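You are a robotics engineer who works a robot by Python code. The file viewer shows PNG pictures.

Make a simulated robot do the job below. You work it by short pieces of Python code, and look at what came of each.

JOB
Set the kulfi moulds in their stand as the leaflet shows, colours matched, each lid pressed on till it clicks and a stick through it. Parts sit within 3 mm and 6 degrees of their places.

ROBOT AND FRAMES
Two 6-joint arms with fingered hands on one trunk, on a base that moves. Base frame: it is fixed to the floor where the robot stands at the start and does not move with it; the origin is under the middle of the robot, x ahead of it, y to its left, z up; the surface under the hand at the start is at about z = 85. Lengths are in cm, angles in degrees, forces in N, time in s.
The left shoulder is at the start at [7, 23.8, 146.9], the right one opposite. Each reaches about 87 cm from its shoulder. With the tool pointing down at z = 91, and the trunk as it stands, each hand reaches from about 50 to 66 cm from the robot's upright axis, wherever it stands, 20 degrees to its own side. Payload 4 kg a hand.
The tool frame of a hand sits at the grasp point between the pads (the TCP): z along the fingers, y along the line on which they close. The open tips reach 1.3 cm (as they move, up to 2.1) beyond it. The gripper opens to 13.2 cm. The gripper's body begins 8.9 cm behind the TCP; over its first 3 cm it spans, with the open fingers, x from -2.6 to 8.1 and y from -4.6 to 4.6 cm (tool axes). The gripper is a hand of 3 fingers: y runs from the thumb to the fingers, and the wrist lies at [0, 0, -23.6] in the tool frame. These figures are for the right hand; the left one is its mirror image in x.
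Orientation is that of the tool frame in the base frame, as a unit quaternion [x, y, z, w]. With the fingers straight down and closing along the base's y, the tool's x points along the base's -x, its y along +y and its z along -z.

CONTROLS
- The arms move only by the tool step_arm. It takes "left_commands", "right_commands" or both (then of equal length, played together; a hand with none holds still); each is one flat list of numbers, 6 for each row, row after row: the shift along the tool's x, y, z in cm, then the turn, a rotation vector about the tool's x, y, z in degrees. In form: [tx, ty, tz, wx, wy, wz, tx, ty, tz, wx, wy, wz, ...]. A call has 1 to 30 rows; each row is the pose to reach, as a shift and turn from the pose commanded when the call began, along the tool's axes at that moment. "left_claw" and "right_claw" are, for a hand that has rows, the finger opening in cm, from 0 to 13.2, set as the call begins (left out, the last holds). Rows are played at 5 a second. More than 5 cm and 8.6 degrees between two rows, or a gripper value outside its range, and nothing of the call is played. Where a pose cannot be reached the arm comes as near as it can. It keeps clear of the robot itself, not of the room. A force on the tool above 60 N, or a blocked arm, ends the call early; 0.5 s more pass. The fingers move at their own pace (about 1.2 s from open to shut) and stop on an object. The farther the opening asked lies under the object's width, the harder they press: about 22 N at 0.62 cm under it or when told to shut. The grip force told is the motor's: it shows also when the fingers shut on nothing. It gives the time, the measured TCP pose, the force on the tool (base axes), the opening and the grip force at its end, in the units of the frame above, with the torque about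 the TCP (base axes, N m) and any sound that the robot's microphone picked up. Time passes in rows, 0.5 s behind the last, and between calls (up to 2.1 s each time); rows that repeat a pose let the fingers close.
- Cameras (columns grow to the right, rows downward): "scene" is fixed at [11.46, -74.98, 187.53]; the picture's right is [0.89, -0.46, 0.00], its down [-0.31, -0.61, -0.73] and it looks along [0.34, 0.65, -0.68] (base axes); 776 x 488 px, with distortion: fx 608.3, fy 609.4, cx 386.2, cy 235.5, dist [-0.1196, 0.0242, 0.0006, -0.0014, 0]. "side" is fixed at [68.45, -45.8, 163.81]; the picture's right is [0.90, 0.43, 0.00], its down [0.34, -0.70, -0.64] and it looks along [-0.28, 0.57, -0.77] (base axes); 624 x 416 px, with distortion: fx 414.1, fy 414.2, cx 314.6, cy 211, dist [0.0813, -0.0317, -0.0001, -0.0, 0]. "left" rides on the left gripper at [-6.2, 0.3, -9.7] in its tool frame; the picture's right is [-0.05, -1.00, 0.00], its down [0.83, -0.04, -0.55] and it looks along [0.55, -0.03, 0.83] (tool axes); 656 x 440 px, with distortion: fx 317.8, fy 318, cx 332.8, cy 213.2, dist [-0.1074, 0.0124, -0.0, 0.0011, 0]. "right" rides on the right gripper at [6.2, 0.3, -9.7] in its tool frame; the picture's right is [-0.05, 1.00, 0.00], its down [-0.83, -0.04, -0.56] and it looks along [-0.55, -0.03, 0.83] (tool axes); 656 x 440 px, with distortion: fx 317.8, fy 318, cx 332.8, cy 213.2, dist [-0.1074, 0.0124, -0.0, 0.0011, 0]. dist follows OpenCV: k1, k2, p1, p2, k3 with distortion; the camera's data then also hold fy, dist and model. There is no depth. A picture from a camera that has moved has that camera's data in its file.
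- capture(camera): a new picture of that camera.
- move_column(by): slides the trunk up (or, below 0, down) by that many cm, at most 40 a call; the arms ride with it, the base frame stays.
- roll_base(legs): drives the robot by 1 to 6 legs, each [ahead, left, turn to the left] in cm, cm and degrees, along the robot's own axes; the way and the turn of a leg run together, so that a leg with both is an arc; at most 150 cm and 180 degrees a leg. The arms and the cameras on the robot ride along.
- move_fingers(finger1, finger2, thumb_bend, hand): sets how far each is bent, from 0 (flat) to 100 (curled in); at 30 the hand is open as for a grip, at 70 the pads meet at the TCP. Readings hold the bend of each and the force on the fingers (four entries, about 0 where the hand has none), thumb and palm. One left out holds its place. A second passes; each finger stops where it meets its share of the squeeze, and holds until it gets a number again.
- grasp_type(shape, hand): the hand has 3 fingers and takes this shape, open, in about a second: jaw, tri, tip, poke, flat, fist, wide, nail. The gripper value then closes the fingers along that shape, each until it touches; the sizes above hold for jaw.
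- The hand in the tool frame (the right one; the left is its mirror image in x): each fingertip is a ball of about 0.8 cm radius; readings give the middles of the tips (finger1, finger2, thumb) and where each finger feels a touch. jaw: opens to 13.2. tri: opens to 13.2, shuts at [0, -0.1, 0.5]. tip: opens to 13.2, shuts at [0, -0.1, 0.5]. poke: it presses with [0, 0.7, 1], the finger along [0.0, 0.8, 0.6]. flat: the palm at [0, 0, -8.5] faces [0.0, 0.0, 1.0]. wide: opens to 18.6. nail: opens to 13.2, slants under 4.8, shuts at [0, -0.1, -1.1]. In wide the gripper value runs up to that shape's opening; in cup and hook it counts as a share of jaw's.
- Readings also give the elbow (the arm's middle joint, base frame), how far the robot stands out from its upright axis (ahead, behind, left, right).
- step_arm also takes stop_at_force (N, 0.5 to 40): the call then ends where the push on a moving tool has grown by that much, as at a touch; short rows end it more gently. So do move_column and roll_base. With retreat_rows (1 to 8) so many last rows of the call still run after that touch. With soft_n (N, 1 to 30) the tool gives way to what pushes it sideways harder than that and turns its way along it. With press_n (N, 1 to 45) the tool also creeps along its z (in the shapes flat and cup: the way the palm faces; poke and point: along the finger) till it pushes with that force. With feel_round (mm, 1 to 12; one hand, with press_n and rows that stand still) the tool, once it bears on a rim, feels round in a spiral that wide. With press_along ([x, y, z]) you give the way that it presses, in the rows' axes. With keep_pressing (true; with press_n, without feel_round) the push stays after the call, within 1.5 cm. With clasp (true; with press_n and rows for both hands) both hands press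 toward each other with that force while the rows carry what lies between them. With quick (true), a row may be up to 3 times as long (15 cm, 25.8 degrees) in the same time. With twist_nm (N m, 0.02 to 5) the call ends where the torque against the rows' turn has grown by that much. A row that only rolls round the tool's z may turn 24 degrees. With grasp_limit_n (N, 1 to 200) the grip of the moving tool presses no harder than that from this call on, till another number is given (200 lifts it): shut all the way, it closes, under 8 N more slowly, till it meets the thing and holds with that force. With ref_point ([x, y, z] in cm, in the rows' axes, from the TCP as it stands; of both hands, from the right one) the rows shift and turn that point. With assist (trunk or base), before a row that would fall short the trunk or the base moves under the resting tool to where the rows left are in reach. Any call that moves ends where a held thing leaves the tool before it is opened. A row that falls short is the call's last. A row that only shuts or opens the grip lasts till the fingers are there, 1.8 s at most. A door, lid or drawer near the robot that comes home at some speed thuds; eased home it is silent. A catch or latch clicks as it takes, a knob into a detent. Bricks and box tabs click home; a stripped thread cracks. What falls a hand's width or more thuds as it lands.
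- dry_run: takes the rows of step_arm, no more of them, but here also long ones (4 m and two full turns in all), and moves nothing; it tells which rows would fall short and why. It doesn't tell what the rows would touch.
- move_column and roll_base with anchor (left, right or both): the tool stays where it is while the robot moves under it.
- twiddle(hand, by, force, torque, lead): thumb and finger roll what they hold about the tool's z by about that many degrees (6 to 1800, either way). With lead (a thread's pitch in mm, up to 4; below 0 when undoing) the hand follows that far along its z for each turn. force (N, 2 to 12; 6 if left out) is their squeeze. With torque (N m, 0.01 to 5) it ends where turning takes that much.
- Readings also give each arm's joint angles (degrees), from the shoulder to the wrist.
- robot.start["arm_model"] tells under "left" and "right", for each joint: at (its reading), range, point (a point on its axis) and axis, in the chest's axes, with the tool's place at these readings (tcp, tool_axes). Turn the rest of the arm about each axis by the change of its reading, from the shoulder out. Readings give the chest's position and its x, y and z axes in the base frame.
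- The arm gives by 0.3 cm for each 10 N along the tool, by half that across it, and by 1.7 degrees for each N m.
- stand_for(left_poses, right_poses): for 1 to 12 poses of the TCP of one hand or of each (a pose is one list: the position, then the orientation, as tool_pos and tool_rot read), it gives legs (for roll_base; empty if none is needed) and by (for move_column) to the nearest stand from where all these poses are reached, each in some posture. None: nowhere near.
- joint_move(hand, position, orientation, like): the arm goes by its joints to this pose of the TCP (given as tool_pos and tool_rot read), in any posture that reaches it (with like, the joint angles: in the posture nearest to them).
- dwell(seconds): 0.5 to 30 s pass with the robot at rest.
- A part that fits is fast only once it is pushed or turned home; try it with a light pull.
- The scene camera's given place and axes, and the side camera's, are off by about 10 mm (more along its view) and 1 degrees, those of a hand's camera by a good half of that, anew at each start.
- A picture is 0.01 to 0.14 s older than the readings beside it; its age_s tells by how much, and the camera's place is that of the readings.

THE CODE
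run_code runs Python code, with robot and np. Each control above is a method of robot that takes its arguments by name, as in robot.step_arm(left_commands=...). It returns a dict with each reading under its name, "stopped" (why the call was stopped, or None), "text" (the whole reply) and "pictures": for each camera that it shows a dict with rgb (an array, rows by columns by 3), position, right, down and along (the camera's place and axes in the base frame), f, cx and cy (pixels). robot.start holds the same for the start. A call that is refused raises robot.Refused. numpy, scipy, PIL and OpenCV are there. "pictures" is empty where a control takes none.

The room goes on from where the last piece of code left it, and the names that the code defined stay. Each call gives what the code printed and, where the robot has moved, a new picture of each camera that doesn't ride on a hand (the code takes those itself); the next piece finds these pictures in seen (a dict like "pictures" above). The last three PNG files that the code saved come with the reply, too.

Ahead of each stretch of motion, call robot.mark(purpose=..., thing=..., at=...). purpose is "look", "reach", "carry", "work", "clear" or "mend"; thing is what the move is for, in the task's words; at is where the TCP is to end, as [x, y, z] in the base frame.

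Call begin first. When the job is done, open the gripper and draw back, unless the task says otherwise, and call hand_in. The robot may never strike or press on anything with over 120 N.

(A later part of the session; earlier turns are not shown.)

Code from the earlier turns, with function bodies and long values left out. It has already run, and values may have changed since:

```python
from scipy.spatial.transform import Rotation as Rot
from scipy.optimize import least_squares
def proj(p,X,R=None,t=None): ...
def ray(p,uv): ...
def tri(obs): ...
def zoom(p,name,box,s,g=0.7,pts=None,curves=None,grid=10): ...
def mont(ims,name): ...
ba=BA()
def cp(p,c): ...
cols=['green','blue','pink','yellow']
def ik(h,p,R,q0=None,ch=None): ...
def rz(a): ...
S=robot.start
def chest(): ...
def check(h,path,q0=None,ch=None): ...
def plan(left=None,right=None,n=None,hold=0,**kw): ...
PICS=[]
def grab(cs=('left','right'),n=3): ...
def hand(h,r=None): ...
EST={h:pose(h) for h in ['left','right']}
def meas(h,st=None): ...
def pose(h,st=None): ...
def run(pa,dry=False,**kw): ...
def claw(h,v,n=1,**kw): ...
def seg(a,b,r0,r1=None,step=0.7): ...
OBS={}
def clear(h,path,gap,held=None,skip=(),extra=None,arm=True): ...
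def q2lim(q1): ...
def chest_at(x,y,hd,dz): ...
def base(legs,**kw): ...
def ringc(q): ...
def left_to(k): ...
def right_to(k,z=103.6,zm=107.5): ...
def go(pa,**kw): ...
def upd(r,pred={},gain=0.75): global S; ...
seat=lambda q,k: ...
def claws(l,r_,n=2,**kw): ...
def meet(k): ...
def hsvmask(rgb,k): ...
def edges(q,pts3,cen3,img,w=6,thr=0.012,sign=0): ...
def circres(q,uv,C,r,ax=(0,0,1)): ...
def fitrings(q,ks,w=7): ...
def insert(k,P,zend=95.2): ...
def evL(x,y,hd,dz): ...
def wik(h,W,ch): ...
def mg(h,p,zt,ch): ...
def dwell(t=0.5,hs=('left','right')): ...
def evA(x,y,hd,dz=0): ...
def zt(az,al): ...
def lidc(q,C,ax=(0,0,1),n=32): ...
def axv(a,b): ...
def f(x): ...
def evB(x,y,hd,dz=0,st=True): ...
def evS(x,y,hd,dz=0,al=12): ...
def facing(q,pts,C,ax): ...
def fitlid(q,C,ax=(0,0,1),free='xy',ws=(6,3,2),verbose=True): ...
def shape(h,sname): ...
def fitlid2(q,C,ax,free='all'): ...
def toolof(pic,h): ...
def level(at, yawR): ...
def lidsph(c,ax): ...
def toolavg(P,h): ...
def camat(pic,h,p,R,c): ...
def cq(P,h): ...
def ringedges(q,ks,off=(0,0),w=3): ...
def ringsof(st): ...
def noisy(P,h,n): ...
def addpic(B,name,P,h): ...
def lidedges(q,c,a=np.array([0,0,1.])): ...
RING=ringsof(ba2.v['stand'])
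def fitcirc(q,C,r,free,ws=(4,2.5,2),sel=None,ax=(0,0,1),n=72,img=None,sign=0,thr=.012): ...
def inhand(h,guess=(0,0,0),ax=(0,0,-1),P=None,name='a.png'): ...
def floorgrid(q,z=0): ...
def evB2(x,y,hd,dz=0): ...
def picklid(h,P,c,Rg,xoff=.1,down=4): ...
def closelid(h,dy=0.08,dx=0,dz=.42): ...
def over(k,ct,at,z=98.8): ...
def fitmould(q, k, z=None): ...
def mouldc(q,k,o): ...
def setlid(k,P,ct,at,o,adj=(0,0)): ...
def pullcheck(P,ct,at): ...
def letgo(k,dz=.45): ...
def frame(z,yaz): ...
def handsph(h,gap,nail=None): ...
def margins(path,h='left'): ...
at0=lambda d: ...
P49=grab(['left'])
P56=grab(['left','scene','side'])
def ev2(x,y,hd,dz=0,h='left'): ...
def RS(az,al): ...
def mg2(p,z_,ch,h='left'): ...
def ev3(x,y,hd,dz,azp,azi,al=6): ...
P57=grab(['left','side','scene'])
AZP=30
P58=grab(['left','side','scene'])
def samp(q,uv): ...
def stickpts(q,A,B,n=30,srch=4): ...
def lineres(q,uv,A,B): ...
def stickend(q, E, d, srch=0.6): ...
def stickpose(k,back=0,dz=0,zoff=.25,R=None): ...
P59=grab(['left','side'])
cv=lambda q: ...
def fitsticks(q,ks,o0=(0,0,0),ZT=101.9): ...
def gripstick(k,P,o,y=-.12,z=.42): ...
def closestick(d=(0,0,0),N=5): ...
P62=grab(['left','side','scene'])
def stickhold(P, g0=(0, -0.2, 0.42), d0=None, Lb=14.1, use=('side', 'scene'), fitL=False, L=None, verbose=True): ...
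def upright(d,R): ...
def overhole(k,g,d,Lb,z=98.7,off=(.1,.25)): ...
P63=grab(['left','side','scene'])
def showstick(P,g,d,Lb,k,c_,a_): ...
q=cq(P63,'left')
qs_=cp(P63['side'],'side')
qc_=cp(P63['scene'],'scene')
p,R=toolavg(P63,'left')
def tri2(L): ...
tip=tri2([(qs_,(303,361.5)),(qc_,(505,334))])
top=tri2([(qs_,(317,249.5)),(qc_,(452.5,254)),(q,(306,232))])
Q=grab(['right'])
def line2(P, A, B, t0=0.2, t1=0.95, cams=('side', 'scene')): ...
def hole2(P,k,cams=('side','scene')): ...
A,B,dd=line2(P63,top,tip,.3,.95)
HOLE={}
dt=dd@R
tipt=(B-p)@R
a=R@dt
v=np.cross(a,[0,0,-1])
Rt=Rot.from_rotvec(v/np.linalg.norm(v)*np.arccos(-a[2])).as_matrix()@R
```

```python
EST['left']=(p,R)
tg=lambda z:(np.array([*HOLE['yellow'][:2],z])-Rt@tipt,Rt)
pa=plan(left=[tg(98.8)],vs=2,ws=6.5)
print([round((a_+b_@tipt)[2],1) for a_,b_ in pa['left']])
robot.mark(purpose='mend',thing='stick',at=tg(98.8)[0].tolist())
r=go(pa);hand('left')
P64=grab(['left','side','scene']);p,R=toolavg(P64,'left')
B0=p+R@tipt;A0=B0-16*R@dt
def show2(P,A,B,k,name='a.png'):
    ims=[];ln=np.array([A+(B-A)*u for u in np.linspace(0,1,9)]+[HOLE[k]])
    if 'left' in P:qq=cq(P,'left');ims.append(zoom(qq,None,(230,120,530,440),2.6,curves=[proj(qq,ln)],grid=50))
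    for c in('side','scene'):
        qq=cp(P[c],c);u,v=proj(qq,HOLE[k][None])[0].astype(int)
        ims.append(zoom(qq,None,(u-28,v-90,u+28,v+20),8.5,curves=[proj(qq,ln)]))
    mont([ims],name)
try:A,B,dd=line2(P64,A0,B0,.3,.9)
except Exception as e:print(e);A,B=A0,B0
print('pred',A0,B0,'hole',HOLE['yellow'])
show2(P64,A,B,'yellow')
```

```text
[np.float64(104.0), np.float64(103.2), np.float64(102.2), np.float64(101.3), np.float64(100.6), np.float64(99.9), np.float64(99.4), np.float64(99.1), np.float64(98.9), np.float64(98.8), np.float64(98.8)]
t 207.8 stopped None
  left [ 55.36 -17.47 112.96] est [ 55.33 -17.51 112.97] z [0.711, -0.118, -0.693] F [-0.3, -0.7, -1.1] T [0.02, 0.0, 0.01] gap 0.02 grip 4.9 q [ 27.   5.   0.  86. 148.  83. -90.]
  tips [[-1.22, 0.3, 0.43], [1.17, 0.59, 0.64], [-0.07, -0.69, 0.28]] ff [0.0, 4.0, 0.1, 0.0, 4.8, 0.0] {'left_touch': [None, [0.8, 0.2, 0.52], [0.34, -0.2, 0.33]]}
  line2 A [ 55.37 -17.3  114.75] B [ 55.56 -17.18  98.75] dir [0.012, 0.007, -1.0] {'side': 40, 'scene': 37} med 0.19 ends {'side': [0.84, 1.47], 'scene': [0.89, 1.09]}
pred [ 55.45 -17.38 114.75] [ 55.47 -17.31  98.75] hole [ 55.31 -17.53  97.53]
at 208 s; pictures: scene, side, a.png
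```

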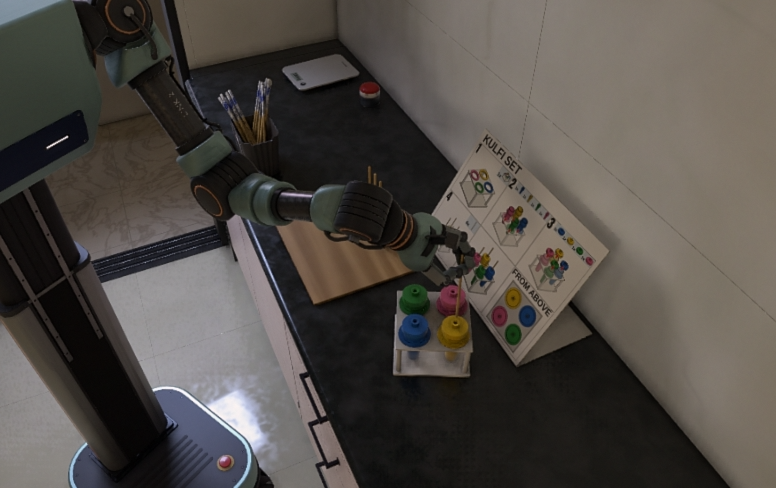

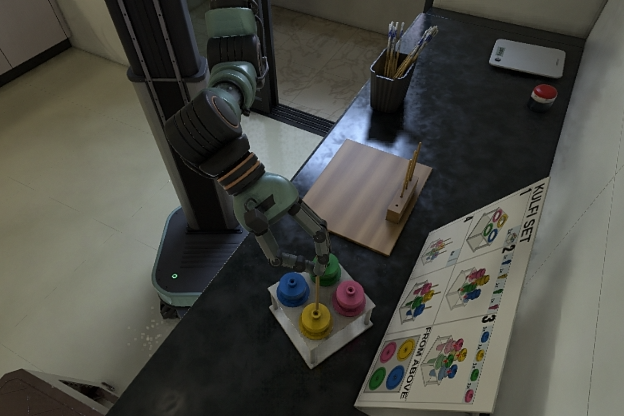

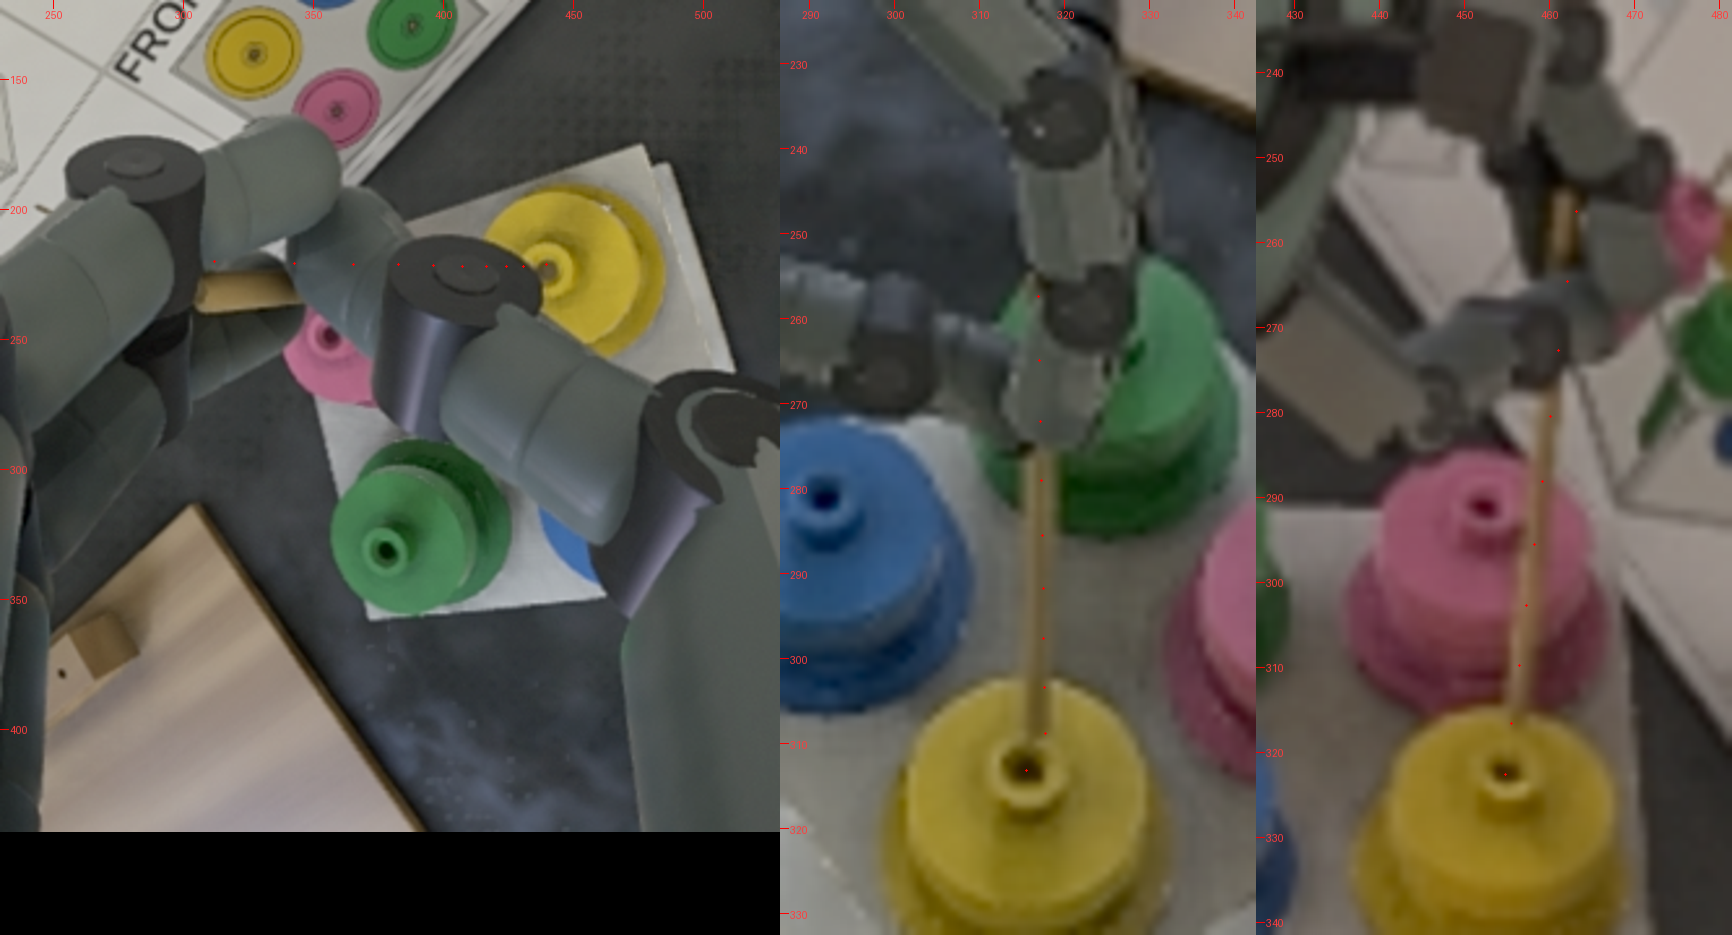

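```python
def tipzoom(P,k,A,B,name='a.png',s=22):
    ims=[];ln=np.array([B+(B-A)/np.linalg.norm(B-A)*t for t in np.arange(-6,1.6,.5)])
    for c in('side','scene'):
        qq=cp(P[c],c);u,v=proj(qq,HOLE[k][None])[0].astype(int)
        ims.append(zoom(qq,None,(u-14,v-34,u+16,v+8),s,curves=[proj(qq,ln)],pts=proj(qq,HOLE[k][None]),grid=5))
    mont([ims],name)
tipzoom(P64,'yellow',A,B)
for c in('side','scene'):
    qq=cp(P64[c],c);U=stickpts(qq,A+(B-A)*.3,A+(B-A)*.97,24,srch=1.5);print(c,np.c_[U[:,1],lineres(qq,U[:,:2],A,B),U[:,3]].T.round(2))
```

```text
side [[274.92 276.52 278.1  279.65 281.19 282.71 284.21 285.7  287.17 288.63 290.08 291.5  292.91 294.31 295.69 297.06 298.41 299.75 301.07 302.39 303.69 304.97
  306.24 307.5 ]
 [  0.22   0.05  -0.16  -0.12  -0.13  -0.1    0.53   0.47   0.46   0.3    0.19   0.22   0.21   0.1    0.09  -0.02  -0.08  -0.18  -0.29  -0.79  -0.8   -0.76
   -0.77  -0.88]
 [  0.81   0.95   1.17   1.21   1.16   1.14   0.78   0.81   0.82   0.79   0.8    0.77   0.78   0.78   0.79   0.79   0.77   0.77   0.77   0.78   0.78   0.82
    0.82   0.82]]
scene [[276.03 277.85 279.47 281.27 283.06 284.72 286.65 288.42 290.19 291.94 293.6  295.31 297.01 298.59 300.31 301.98 303.67 305.33 306.98 308.61 310.24 311.85
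  313.45 314.97]
 [  1.46   1.45  -0.09  -0.09  -0.1   -1.05   0.28   0.38   0.57   0.66   0.16   0.15   0.15  -0.75  -0.46  -0.41  -0.17  -0.13  -0.04   0.01   0.05   0.1
    0.04  -0.46]
 [  1.2    0.77   0.81   0.81   0.75   1.22   0.76   0.76   0.76   0.76   1.02   1.09   1.22   0.77   0.77   0.74   0.91   0.94   0.95   0.85   0.82   0.86
    0.89   0.76]]
at 208 s; pictures: a.png
```

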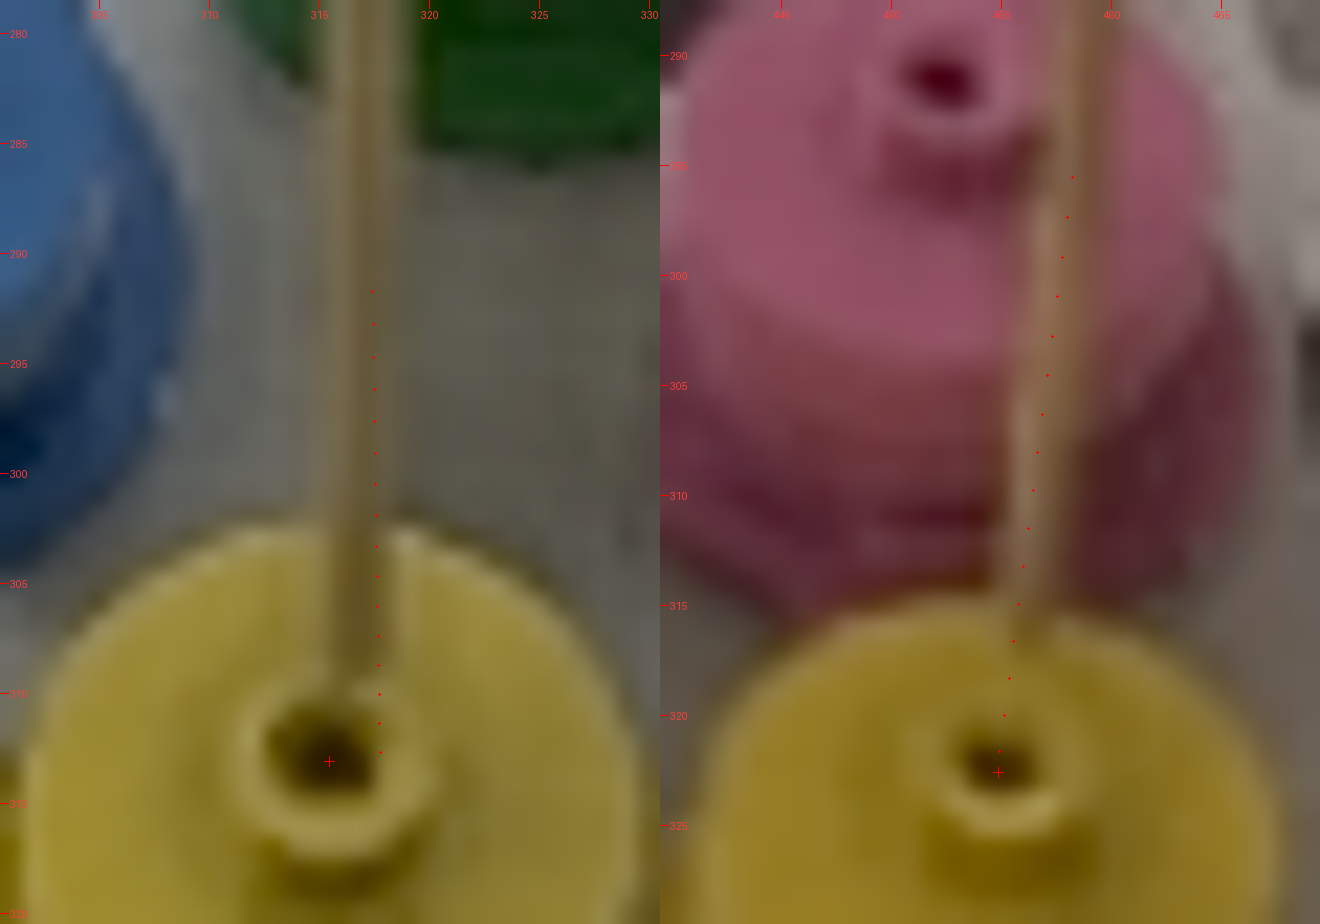

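```python
p,R=pose('left');p0=p+[-.17,-.15,0]
robot.mark(purpose='work',thing='stick',at=(p0+[0,0,-12.3]).tolist())
r=go({'left':[(p+[-.1,-.09,-.2],R)]+[(p0+[0,0,-dz],R) for dz in(.5,.8,1.1,1.4,1.7,2.1,2.6,3.1,3.5)]},stop_at_force=2.5);hand('left')
P65=grab(['left','side','scene']);p,R=toolavg(P65,'left');B0=p+R@tipt;A0=B0-16*R@dt;print(A0,B0)
show2(P65,A0,B0,'yellow')
```

```text
t 210.3 stopped None
  left [ 55.21 -17.49 109.64] est [ 55.2  -17.53 109.6 ] z [0.711, -0.118, -0.693] F [-0.6, -0.4, -0.5] T [-0.01, 0.0, 0.02] gap 0.02 grip 5.1 q [ 26.   4.   0.  82. 148.  78. -87.]
  tips [[-1.22, 0.3, 0.43], [1.14, 0.65, 0.53], [0.04, -0.67, 0.36]] ff [0.0, 4.0, 0.0, 0.1, 4.8, 0.1] {'left_touch': [None, [0.83, 0.06, 0.47], [0.33, -0.25, 0.42]]}
[ 55.27 -17.43 111.39] [ 55.29 -17.37  95.39]
at 210 s; pictures: scene, side, a.png
```

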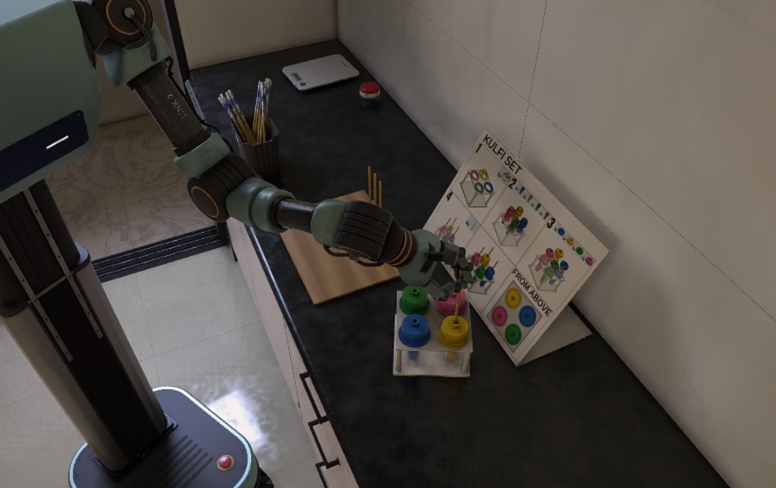

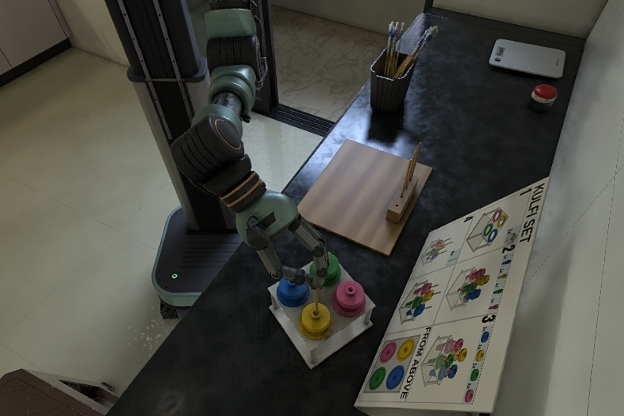

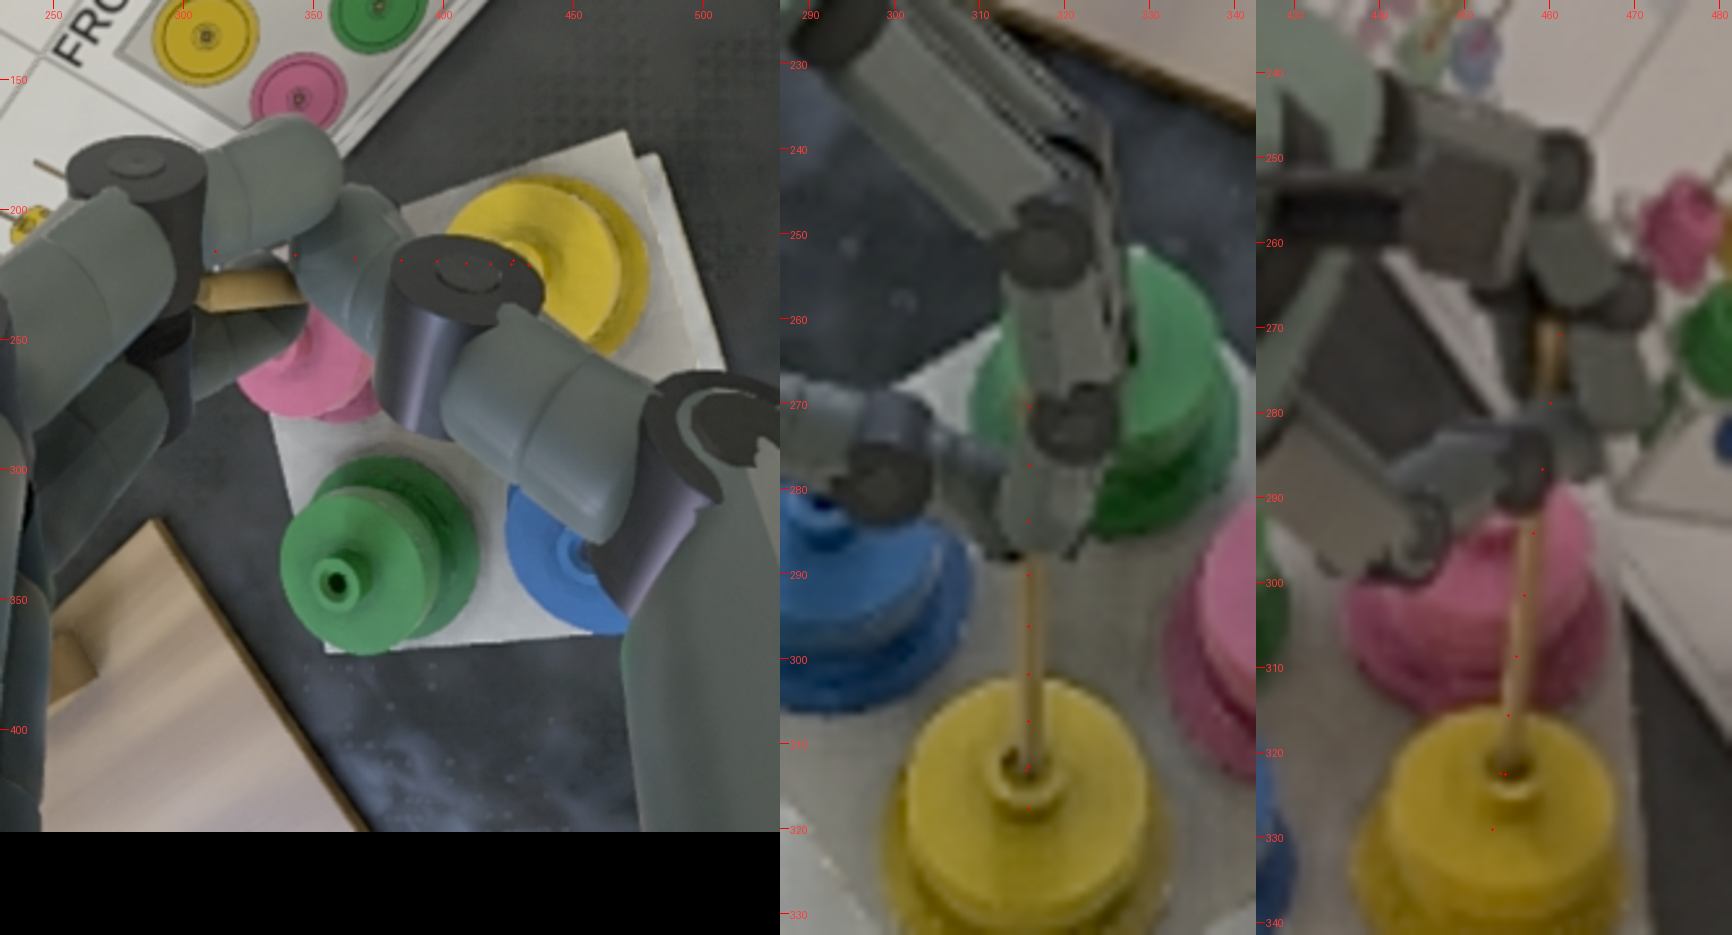

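```python
p,R=pose('left');zt_=(p+R@tipt)[2];print(zt_)
path=[(p+[0,0,z-zt_],R) for z in (94.9,94.2,93.5,92.8,92.1,91.4,90.7,90.0,89.3,88.7,88.2,87.8,87.5,87.25,87.0,86.75,86.5,86.25,86.0,85.8)]
clear('left',path,.3)
r=go({'left':path},stop_at_force=2.5);hand('left')
P66=grab(['left','side','scene']);p,R=toolavg(P66,'left');B0=p+R@tipt;A0=B0-16*R@dt;print(A0,B0)
show2(P66,A0,B0,'yellow')
```

```text
95.38494318730903
  clear left zmin 98.3 {'pyellow': (np.float64(2.1), 19, [-0.0, -1.0, 1.0]), 'lyellow': (np.float64(0.8), 19, [-0.0, -1.0, 1.0])}
t 215.1 stopped stopped in row 18 (left hand): the force on the tool changed by as much as was asked; the commanded pose now lies on the row's line, as far along as the tool got
  left [ 55.05 -17.67 100.99] est [ 55.05 -17.67 100.99] z [0.713, -0.118, -0.692] F [0.4, -0.5, 0.6] T [0.06, 0.0, -0.03] gap 0.02 grip 5.4 q [ 25.   3.   0.  68. 144.  66. -78.]
  extra {'stopped in row 18 (left hand)': "the force on the tool changed by as much as was asked; the commanded pose now lies on the row's line, as far along as the tool got"}
  tips [[-1.22, 0.3, 0.43], [1.14, 0.65, 0.53], [0.04, -0.67, 0.36]] ff [0.1, 4.6, 0.1, 0.0, 5.2, 0.0] {'left_touch': [None, [0.87, 0.18, 0.54], [0.31, -0.26, 0.39]]}
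[ 55.16 -17.58 102.73] [ 55.19 -17.51  86.73]
at 215 s; pictures: scene, side, a.png
```

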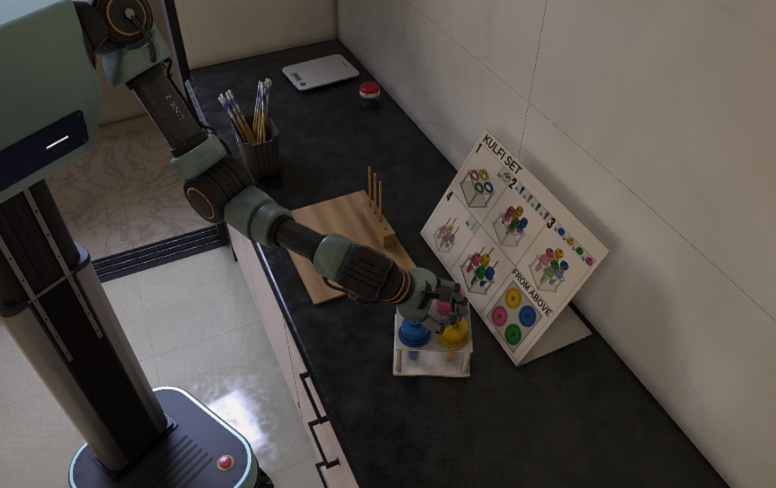

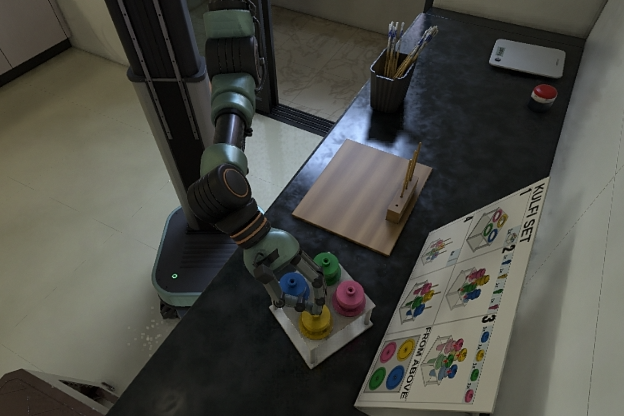

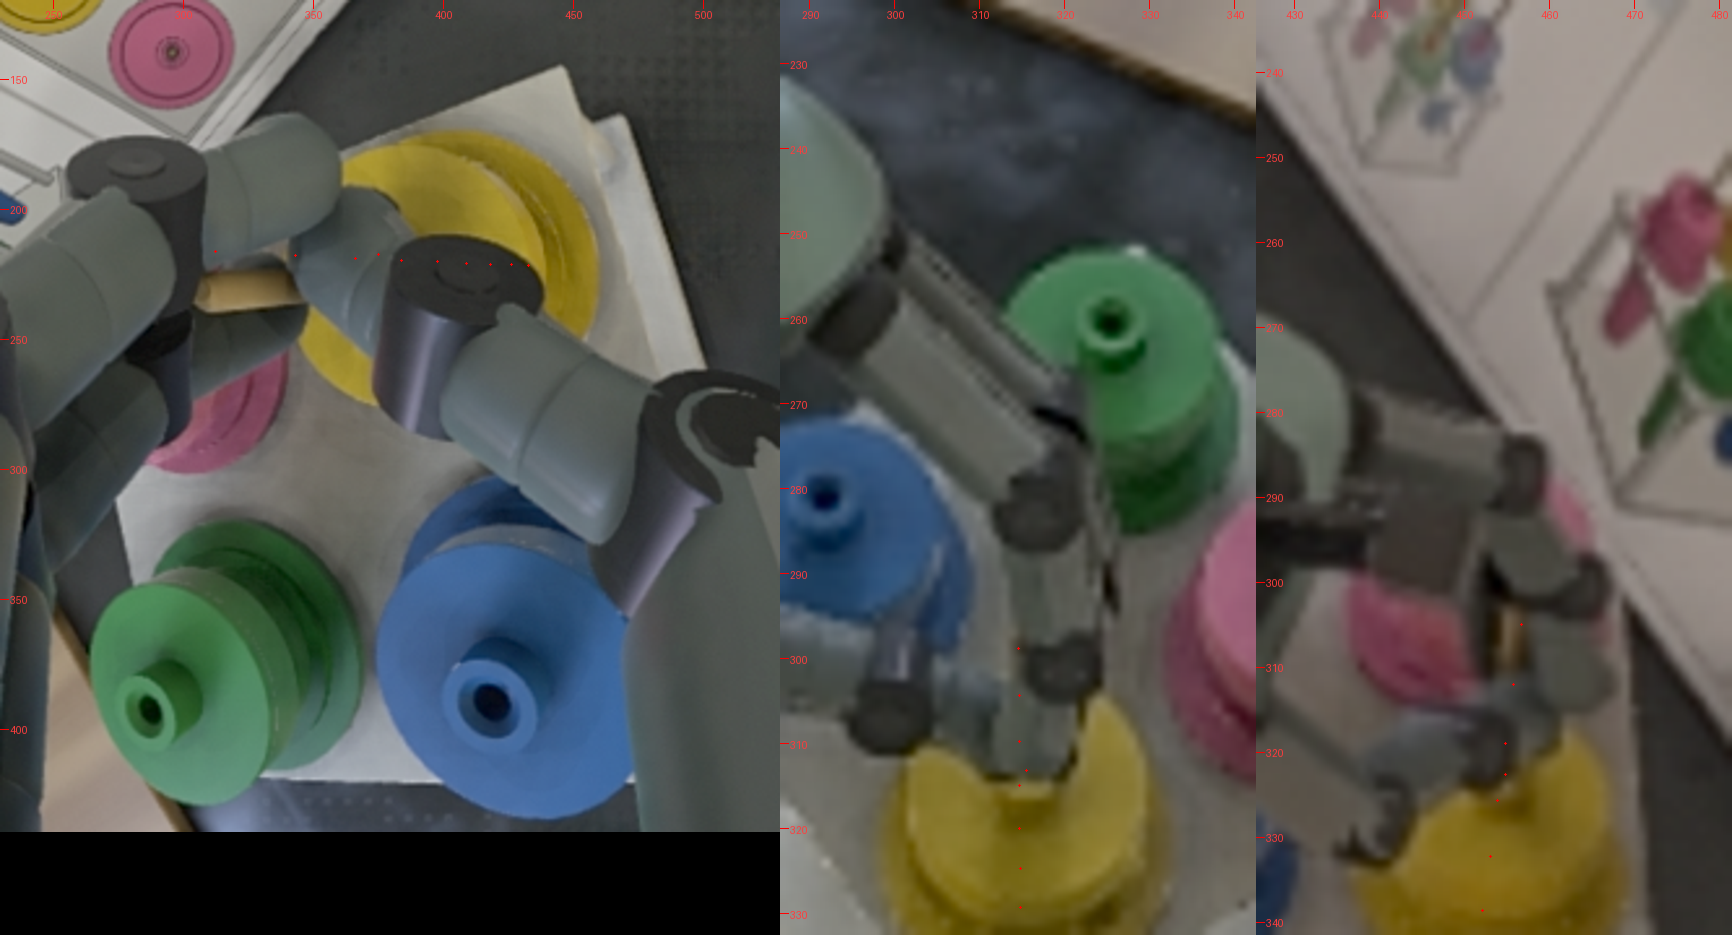

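```python
GP=np.array([.575,-.03,.44]);DT=tipt-GP;LB=np.linalg.norm(DT);DT/=LB;print(DT,LB)
for P_ in(P63,P64,P66):
    qq=cq(P_,'left');p_,R_=toolavg(P_,'left');Wd=lambda t,e=0:p_+R_@(GP+[0,-.08,0]+DT*t+e*np.array([.83,0,-.55]))
    U=stickpts(qq,Wd(-1.9),Wd(-.7),10,srch=7);rs=lineres(qq,U[:,:2],Wd(-2),Wd(5));print(rs.round(1),U[:,3].round(2),proj(qq,np.array([Wd(-2.4),Wd(-2.4,.1),Wd(-1)])).round(1).tolist(),U[[0,-1],:2].round(1).tolist())
Rv=level(-DT,Rt)
a=Rt@DT;print(Rv@DT)
def pinchpose(xy,ztop,yaw,g=None):
    R_=rz(yaw)@Rv;g=GP if g is None else g
    return np.array([xy[0],xy[1],ztop-(16-LB)])-R_@g,R_
def handj(gap):
    ty=gap/2+.72;o=[]
    for x,sg in[(1.2,1),(-1.2,1),(0,-1)]:
        Pq=[(x,sg*3.0,-9),(x,sg*(3.9+gap*.3),-4.6),(x,sg*(ty+1.45),-1.7),(x,sg*ty,.5)]
        o+=[seg(Pq[0],Pq[1],1.0,step=.3),seg(Pq[1],Pq[2],.95,step=.3),seg(Pq[2],Pq[3],.85,.85,step=.3),np.array([[*Pq[2],1.15],[*Pq[1],1.2]])]
    return np.vstack(o)
def dmin(H,p,R,O):
    Wh=H[:,:3]@R.T+p;return (np.linalg.norm(Wh[:,None]-O[None,:,:3],axis=2)-H[:,3:4]-O[None,:,3]).min()
stk=lambda xy,top:seg([*xy[:2],top-.2],[*xy[:2],top-8],.27,step=.2)
for yaw in(-10,0,10,20,30,45,60):
    o_=[]
    for k in('s3','s1'):
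        for z in(101.8,107.5):
            p_,R_=pinchpose(ba.v[k],z,yaw);qq,e=ik('left',p_,R_,S['left_joint angles'],chest());o_.append((qq[4:].round(0).astype(int).tolist(),round(e,1),round(float(mg('left',p_,R_[:,2],chest())))))
    p_,R_=pinchpose(ba.v['s3'],101.8,yaw)
    print(yaw,o_,'nb %.2f own %.2f'%(dmin(handj(1.8),p_,R_,stk(ba.v['s2'],101.8)),dmin(handj(1.8),p_,R_,stk(ba.v['s3'],101.8))))
for k in('pink','blue','green'):
  for yaw in(-15,0,15,30):
    o_=[]
    for z in(102.6,115.5):
        p_,R_=pinchpose(HOLE[k],z,yaw);qq,e=ik('left',p_,R_,S['left_joint angles'],chest());o_.append((qq[4:].round(0).astype(int).tolist(),round(e,1),round(float(mg('left',p_,R_[:,2],chest())))))
    p_,R_=pinchpose(HOLE[k],102.6,yaw)
    print(k,yaw,o_,{j:round(float(dmin(handj(1.8),p_,R_,stk(HOLE[j],102.7))),1) for j in cols if j!=k})
```

```text
[ 0.46 -0.55  0.69] 13.619631776315032
[-7.  -6.8 -6.9 -6.9 -7.  -6.8 -6.8 -4.8 -5.  -5.2] [0.93 0.94 0.92 0.89 0.88 0.89 0.9  1.16 1.14 1.1 ] [[306.8, 223.9], [306.7, 227.1], [330.5, 223.5]] [[316.0, 230.7], [335.0, 228.6]]
[-7.  -7.  -6.9 -6.9 -7.  -6.1 -5.5 -5.7 -4.5 -4.7] [0.93 0.93 0.93 0.94 0.95 1.08 1.15 1.11 1.2  1.2 ] [[306.8, 223.9], [306.7, 227.1], [330.5, 223.5]] [[316.0, 230.7], [335.0, 228.1]]
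[-7.  -7.  -6.9 -5.1 -4.8 -4.6 -4.6 -5.7 -4.6 -4.6] [0.99 0.95 0.95 1.2  1.2  1.2  1.2  1.09 1.2  1.2 ] [[306.8, 223.9], [306.7, 227.1], [330.5, 223.5]] [[316.0, 230.7], [335.0, 228.0]]
[ 0.  0. -1.]
-10 [([164, 51, 0], np.float64(0.5), -5), ([164, 65, -2], np.float64(3.8), -9), ([157, 52, -3], np.float64(2.3), -7), ([162, 68, -4], np.float64(5.6), -12)] nb -0.32 own 0.34
0 [([164, 56, -21], np.float64(1.8), 2), ([164, 67, -5], np.float64(3.6), -8), ([164, 57, 1], np.float64(1.5), -6), ([164, 72, 1], np.float64(4.7), -11)] nb -0.49 own 0.34
10 [([164, 67, -34], np.float64(2.3), 6), ([164, 75, -27], np.float64(4.0), -6), ([164, 61, -5], np.float64(2.3), -5), ([164, 74, 1], np.float64(4.6), -9)] nb -0.43 own 0.34
20 [([164, 77, -39], np.float64(2.3), 8), ([164, 86, -38], np.float64(3.8), -4), ([164, 71, -21], np.float64(3.1), 2), ([164, 81, -16], np.float64(4.9), -8)] nb -0.18 own 0.34
30 [([164, 85, -39], np.float64(2.2), 11), ([164, 95, -40], np.float64(3.5), 5), ([164, 81, -28], np.float64(3.3), 5), ([164, 91, -27], np.float64(5.0), -6)] nb 0.14 own 0.34
45 [([164, 96, -37], np.float64(1.9), 13), ([164, 105, -39], np.float64(3.0), 9), ([164, 93, -29], np.float64(3.5), 8), ([164, 102, -31], np.float64(4.8), 0)] nb 0.39 own 0.34
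60 [([164, 103, -32], np.float64(1.8), 8), ([164, 112, -35], np.float64(2.7), 2), ([164, 102, -27], np.float64(3.6), 10), ([164, 111, -30], np.float64(4.7), 6)] nb 0.71 own 0.34
pink -15 [([164, 59, -93], np.float64(0.3), 19), ([164, 79, -99], np.float64(1.6), 14)] {'green': 2.4, 'blue': 2.8, 'yellow': 4.2}
pink 0 [([153, 67, -81], np.float64(0.0), 18), ([159, 86, -91], np.float64(0.0), 16)] {'green': 4.2, 'blue': 2.0, 'yellow': 3.4}
pink 15 [([144, 74, -67], np.float64(0.0), 15), ([148, 91, -80], np.float64(0.0), 15)] {'green': 4.1, 'blue': 2.3, 'yellow': 1.8}
pink 30 [([139, 80, -52], np.float64(0.0), 9), ([141, 97, -68], np.float64(0.0), 12)] {'green': 3.7, 'blue': 3.7, 'yellow': 0.2}
blue -15 [([151, 64, -94], np.float64(0.0), 13), ([155, 84, -105], np.float64(0.0), 11)] {'green': 3.7, 'pink': 7.9, 'yellow': 4.6}
blue 0 [([139, 71, -80], np.float64(0.0), 8), ([141, 88, -94], np.float64(0.0), 7)] {'green': 4.0, 'pink': 8.1, 'yellow': 4.6}
blue 15 [([132, 79, -65], np.float64(0.0), 7), ([132, 94, -81], np.float64(0.0), 7)] {'green': 4.5, 'pink': 7.8, 'yellow': 4.8}
blue 30 [([130, 87, -50], np.float64(0.0), 10), ([128, 102, -67], np.float64(0.0), 9)] {'green': 5.0, 'pink': 7.7, 'yellow': 5.1}
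green -15 [([162, 64, -92], np.float64(0.0), 14), ([164, 85, -99], np.float64(0.9), 8)] {'blue': 4.1, 'pink': 4.5, 'yellow': 8.3}
green 0 [([149, 72, -81], np.float64(0.0), 16), ([154, 92, -92], np.float64(0.0), 10)] {'blue': 3.2, 'pink': 4.6, 'yellow': 8.5}
green 15 [([141, 80, -69], np.float64(0.0), 14), ([142, 97, -83], np.float64(0.0), 11)] {'blue': 1.7, 'pink': 4.7, 'yellow': 7.9}
green 30 [([137, 88, -56], np.float64(0.0), 14), ([136, 104, -71], np.float64(0.0), 7)] {'blue': 0.0, 'pink': 5.1, 'yellow': 7.0}
at 215 s; pictures: none, as the robot has not moved
```

```python
def wq(p,z_,ch):
    o,e=wik('left',np.array(p)-23.6*z_,ch)
    if o is None:return e-3,0,0,0
    (q1,q2,q4),f=o;q6=np.degrees(np.arccos(np.clip(f@z_,-1,1)))
    a1_,a2_=np.radians([q1,q2])
    lat=ch[1]@np.array([-np.sin(a2_)*np.sin(a1_),np.cos(a2_),np.sin(a2_)*np.cos(a1_)])
    up=np.cross(f,lat);q5=np.degrees(np.arctan2(z_@lat,z_@up))%360
    return min(q2-q2lim(q1),(114.5-q6)/1.5,(q4-20)/3,(q1+60)/3,(140-q4)/3,(80-q2)/3,(q6-15)/2),q5,q6,q2
p,R=meas('left');print(wq(p,R[:,2],chest()),S['left_joint angles'])
def ev4(x,y,hd,dz,yp,yi,al=43.8):
    ch=chest_at(x,y,hd,dz);M=[]
    pts=[([*ba.v[k][:2],z],yp) for k in('s1','s3') for z in(100,105)]+[([56,12,108],(2*yp+yi)/3),([55,2,113],(yp+2*yi)/3)]+[([*RING[k],z],yi) for k in('pink','blue','green') for z in(100.8,113)]
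    M=np.array([wq(p,zt(yw-9.5,al),ch) for p,yw in pts]);return min(M[:,0].min(),(163-M[:,1].max())/1.5)
res=[]
for x in range(-26,5,4):
  for y in range(3,52,4):
    for hd in range(-96,-10,8):
      for dz in(2,-10,-22):
        for yp,yi in((35,0),(50,10)):
          res.append((round(ev4(x,y,hd,dz,yp,yi),1),x,y,hd,dz,yp,yi))
res.sort(reverse=True)
for r_ in res[:14]:print([float(v) for v in r_])
print([(al,round(ev4(-10,22.8,-63.7,0,45,0,al),1)) for al in(20,25,30,35)])
```

```text
(np.float64(15.502046559594168), np.float64(143.76266824032993), np.float64(65.55269551306282), np.float64(3.4026045017471636)) [24.6, 3.4, 0.0, 67.8, 144.0, 66.1, -77.6]
[2.6, -26.0, 11.0, -32.0, -22.0, 50.0, 10.0]
[2.0, -22.0, 19.0, -40.0, -22.0, 50.0, 10.0]
[1.3, 2.0, 43.0, -72.0, 2.0, 35.0, 0.0]
[0.1, -26.0, 7.0, -32.0, -10.0, 50.0, 10.0]
[-0.4, 2.0, 39.0, -72.0, 2.0, 35.0, 0.0]
[-0.7, -6.0, 43.0, -64.0, -10.0, 35.0, 0.0]
[-0.7, -14.0, 31.0, -48.0, -22.0, 35.0, 0.0]
[-0.8, -2.0, 39.0, -64.0, 2.0, 35.0, 0.0]
[-0.8, -10.0, 35.0, -56.0, -10.0, 50.0, 10.0]
[-0.8, -14.0, 31.0, -48.0, -10.0, 35.0, 0.0]
[-0.9, -10.0, 31.0, -56.0, 2.0, 35.0, 0.0]
[-0.9, -18.0, 31.0, -48.0, -22.0, 35.0, 0.0]
[-0.9, -26.0, 7.0, -32.0, -22.0, 50.0, 10.0]
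[-1.0, -18.0, 27.0, -48.0, -22.0, 50.0, 10.0]
[(20, np.float64(0.6)), (25, np.float64(1.5)), (30, np.float64(-5.4)), (35, np.float64(-13.0))]
at 215 s; pictures: none, as the robot has not moved
```

```python
def wire(lo,hi,n=6):
    o=[]
    for ax in range(3):
        a_,b_=[i for i in range(3) if i!=ax]
        for u in(lo[a_],hi[a_]):
            for v in(lo[b_],hi[b_]):
                for t in np.linspace(lo[ax],hi[ax],n):
                    x=np.zeros(3);x[ax]=t;x[a_]=u;x[b_]=v;o.append(x)
    return np.array(o)
ims=[]
Bx=wire((3.0,-1.5,-12.8),(6.4,1.5,-9.8),2)
for P_,c in((P57,'side'),(P57,'scene'),(P56,'side'),(PICS[45],'side'),(PICS[45],'scene'),(P62,'scene')):
    p_,R_=meas('left',P_['S']);qq=cp(P_[c],c);u,v=proj(qq,(p_+R_@[2,0,-11.3])[None])[0].astype(int)
    ims.append(zoom(qq,None,(u-36,v-30,u+36,v+30),8,g=.5,curves=[proj(qq,Bx@R_.T+p_)],pts=proj(qq,np.array([[0,0,-11.3],[0,0,-8.9]])@R_.T+p_)))
mont([ims[:3],ims[3:]],'a.png')
```

```text
at 215 s; pictures: a.png
```

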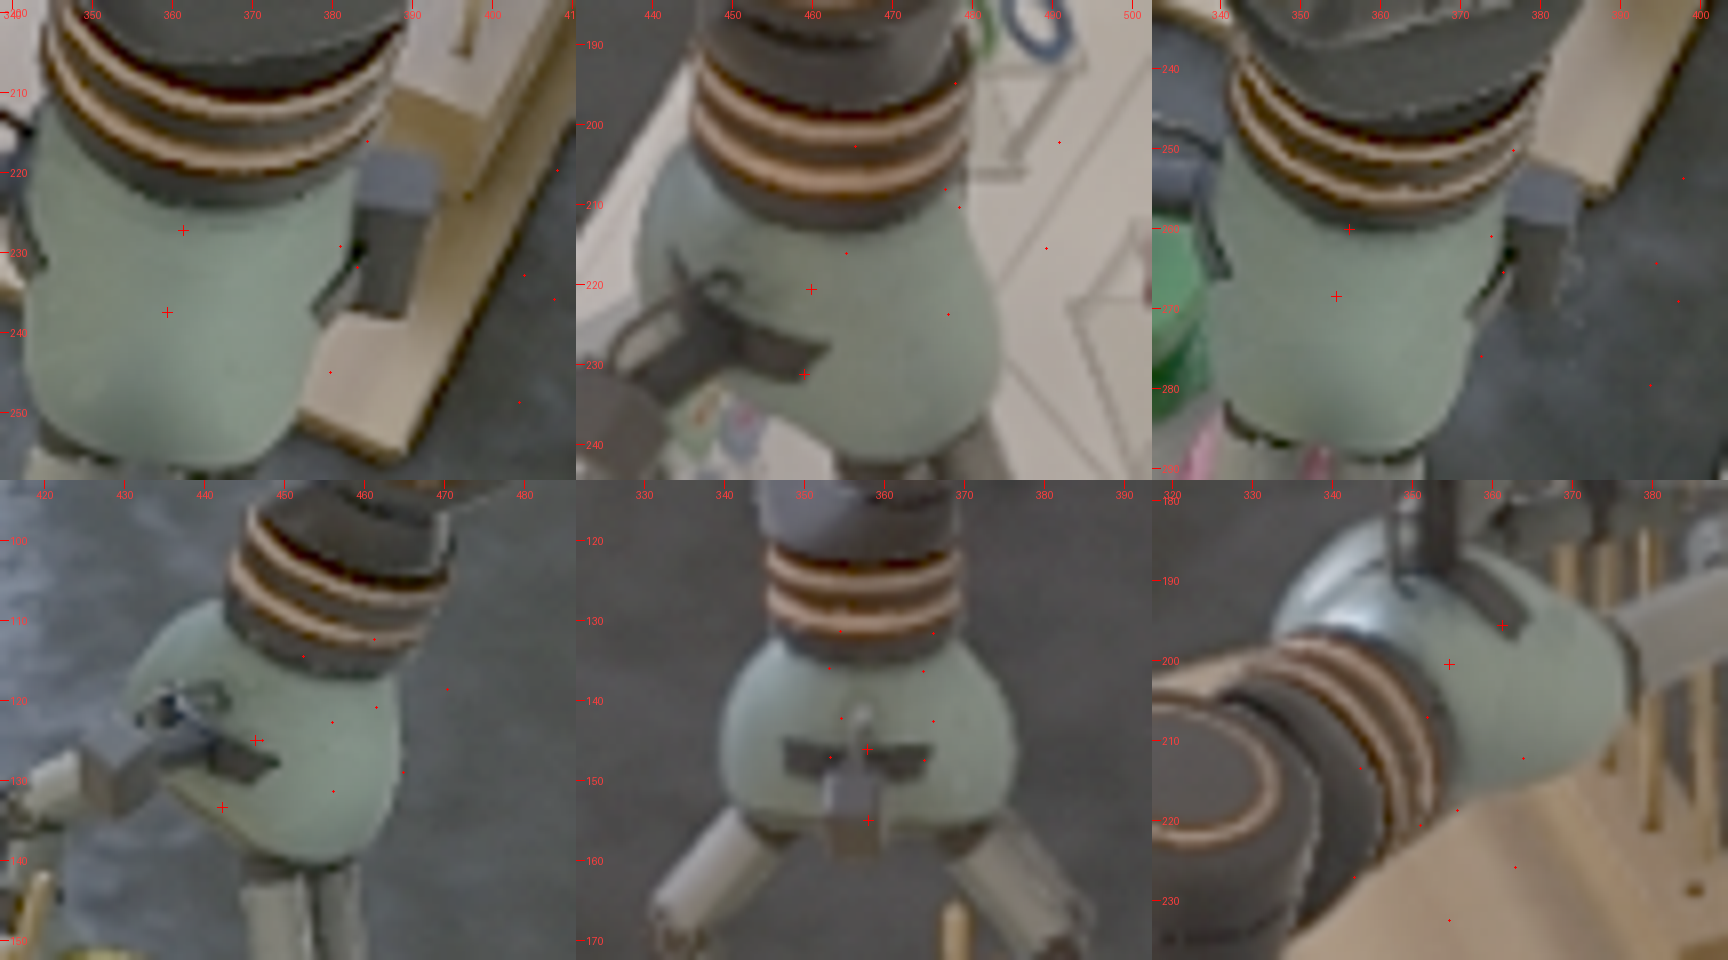

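```python
_hs=handsph
def handsph(h,gap,nail=None):
    if S[h+'_shape']!='jaw':return _hs(h,gap,nail)
    return np.vstack([handj(gap),seg((0,-2.0,-11.0),(0,2.0,-11.0),2.8),seg((0,0,-13),(0,0,-20),3.2),np.array([[0,0,-23.6,5.8],[-7,.3,-10.7,1.9],[-4.3,.3,-11.3,1.2]]),seg((3.6,0,-10.6),(3.6,0,-12.5),1.05)])
AL=1.5;Rp=RS(AZP,AL);AZI=-36;Ri=RS(AZI,AL);ZG=99.95
print([(np.round(wq([*ba.v[k][:2],z],zt(AZP,AL),chest()),0)).tolist() for k in('s1','s3') for z in(100,105.5)],[np.round(wq([*RING[k],z],zt(AZI,AL),chest()),0).tolist() for k in('pink','blue','green') for z in(100.7,106,113)])
robot.mark(purpose='clear',thing='stick',at=(pose('left')[0]+[0,0,5]).tolist())
claw('left',1.7)
OBS['sty']=stk(HOLE['yellow'],102.8)
p,R=pose('left')
def stickpose(k,back=0,dz=0):return np.array([*ba.v[k][:2],ZG+dz])-Rp@[0,-.17,.42]-back*zt(AZP,0),Rp
Rmid=Rot.from_matrix([R,Rp]).mean([.55,.45]).as_matrix()
W=[(p+[0,0,4.6],R),(np.array([53.5,-1,106]),Rmid),stickpose('s3',7,1.6),stickpose('s3',2.4)]
pa=plan(left=W,vs=2.8,ws=6);print(len(pa['left']));margins(pa['left']);clear('left',pa['left'],1.7);run(pa,dry=True)
P67=grab(['left']);zoom(P67['left'],'a.png',(230,130,480,320),4,grid=50)
```

```text
[[15.0, 116.0, 87.0, 23.0], [13.0, 122.0, 93.0, 29.0], [17.0, 110.0, 87.0, 18.0], [15.0, 114.0, 92.0, 22.0]] [[7.0, 62.0, 29.0, 14.0], [6.0, 84.0, 26.0, 17.0], [7.0, 112.0, 29.0, 21.0], [9.0, 61.0, 32.0, 2.0], [7.0, 78.0, 29.0, 3.0], [7.0, 102.0, 29.0, 3.0], [8.0, 66.0, 31.0, 11.0], [7.0, 85.0, 30.0, 13.0], [9.0, 109.0, 32.0, 17.0]]
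t 216.4 stopped None
  left [ 55.01 -17.63 100.94] est [ 55.02 -17.64 100.95] z [0.711, -0.118, -0.693] F [0.1, -0.5, -0.8] T [0.05, 0.01, 0.01] gap 1.66 grip 0.0 q [ 24.   3.   0.  68. 144.  66. -78.]
  extra {'left_mean force': [-0.19, 0.02, 0.59], 'right_mean force': [-0.12, -0.01, 0.05]}
  tips [[-1.17, 1.62, 0.53], [1.27, 1.73, 0.64], [-0.01, -1.71, 0.41]] ff [0.0, 0.0, 0.1, 0.1, 0.0, 0.0] {}
20
  margins [16, 16, 15, 14, 14, 14, 14, 14, 14, 15, 15, 15, 15, 16, 17, 17, 15, 16, 17, 17]
  clear left zmin 94.8 {'s2': (np.float64(2.8), 19, [-1.0, 2.0, 1.0]), 's3': (np.float64(1.6), 19, [0.0, -2.0, 1.0]), 'pyellow': (np.float64(2.9), 0, [0.0, -2.0, 1.0]), 'lyellow': (np.float64(1.9), 0, [0.0, -2.0, 1.0]), 'sty': (np.float64(0.2), 0, [-1.0, 2.0, -0.0])}
  left n 20 maxerr 0.00 bad [] qmin [ -9.   4.   0.  68. 101.  67. -81.] qmax [ 25.  15.   0.  96. 145.  91.  24.]
['every row is in reach']
at 216 s; pictures: scene, side, a.png
```

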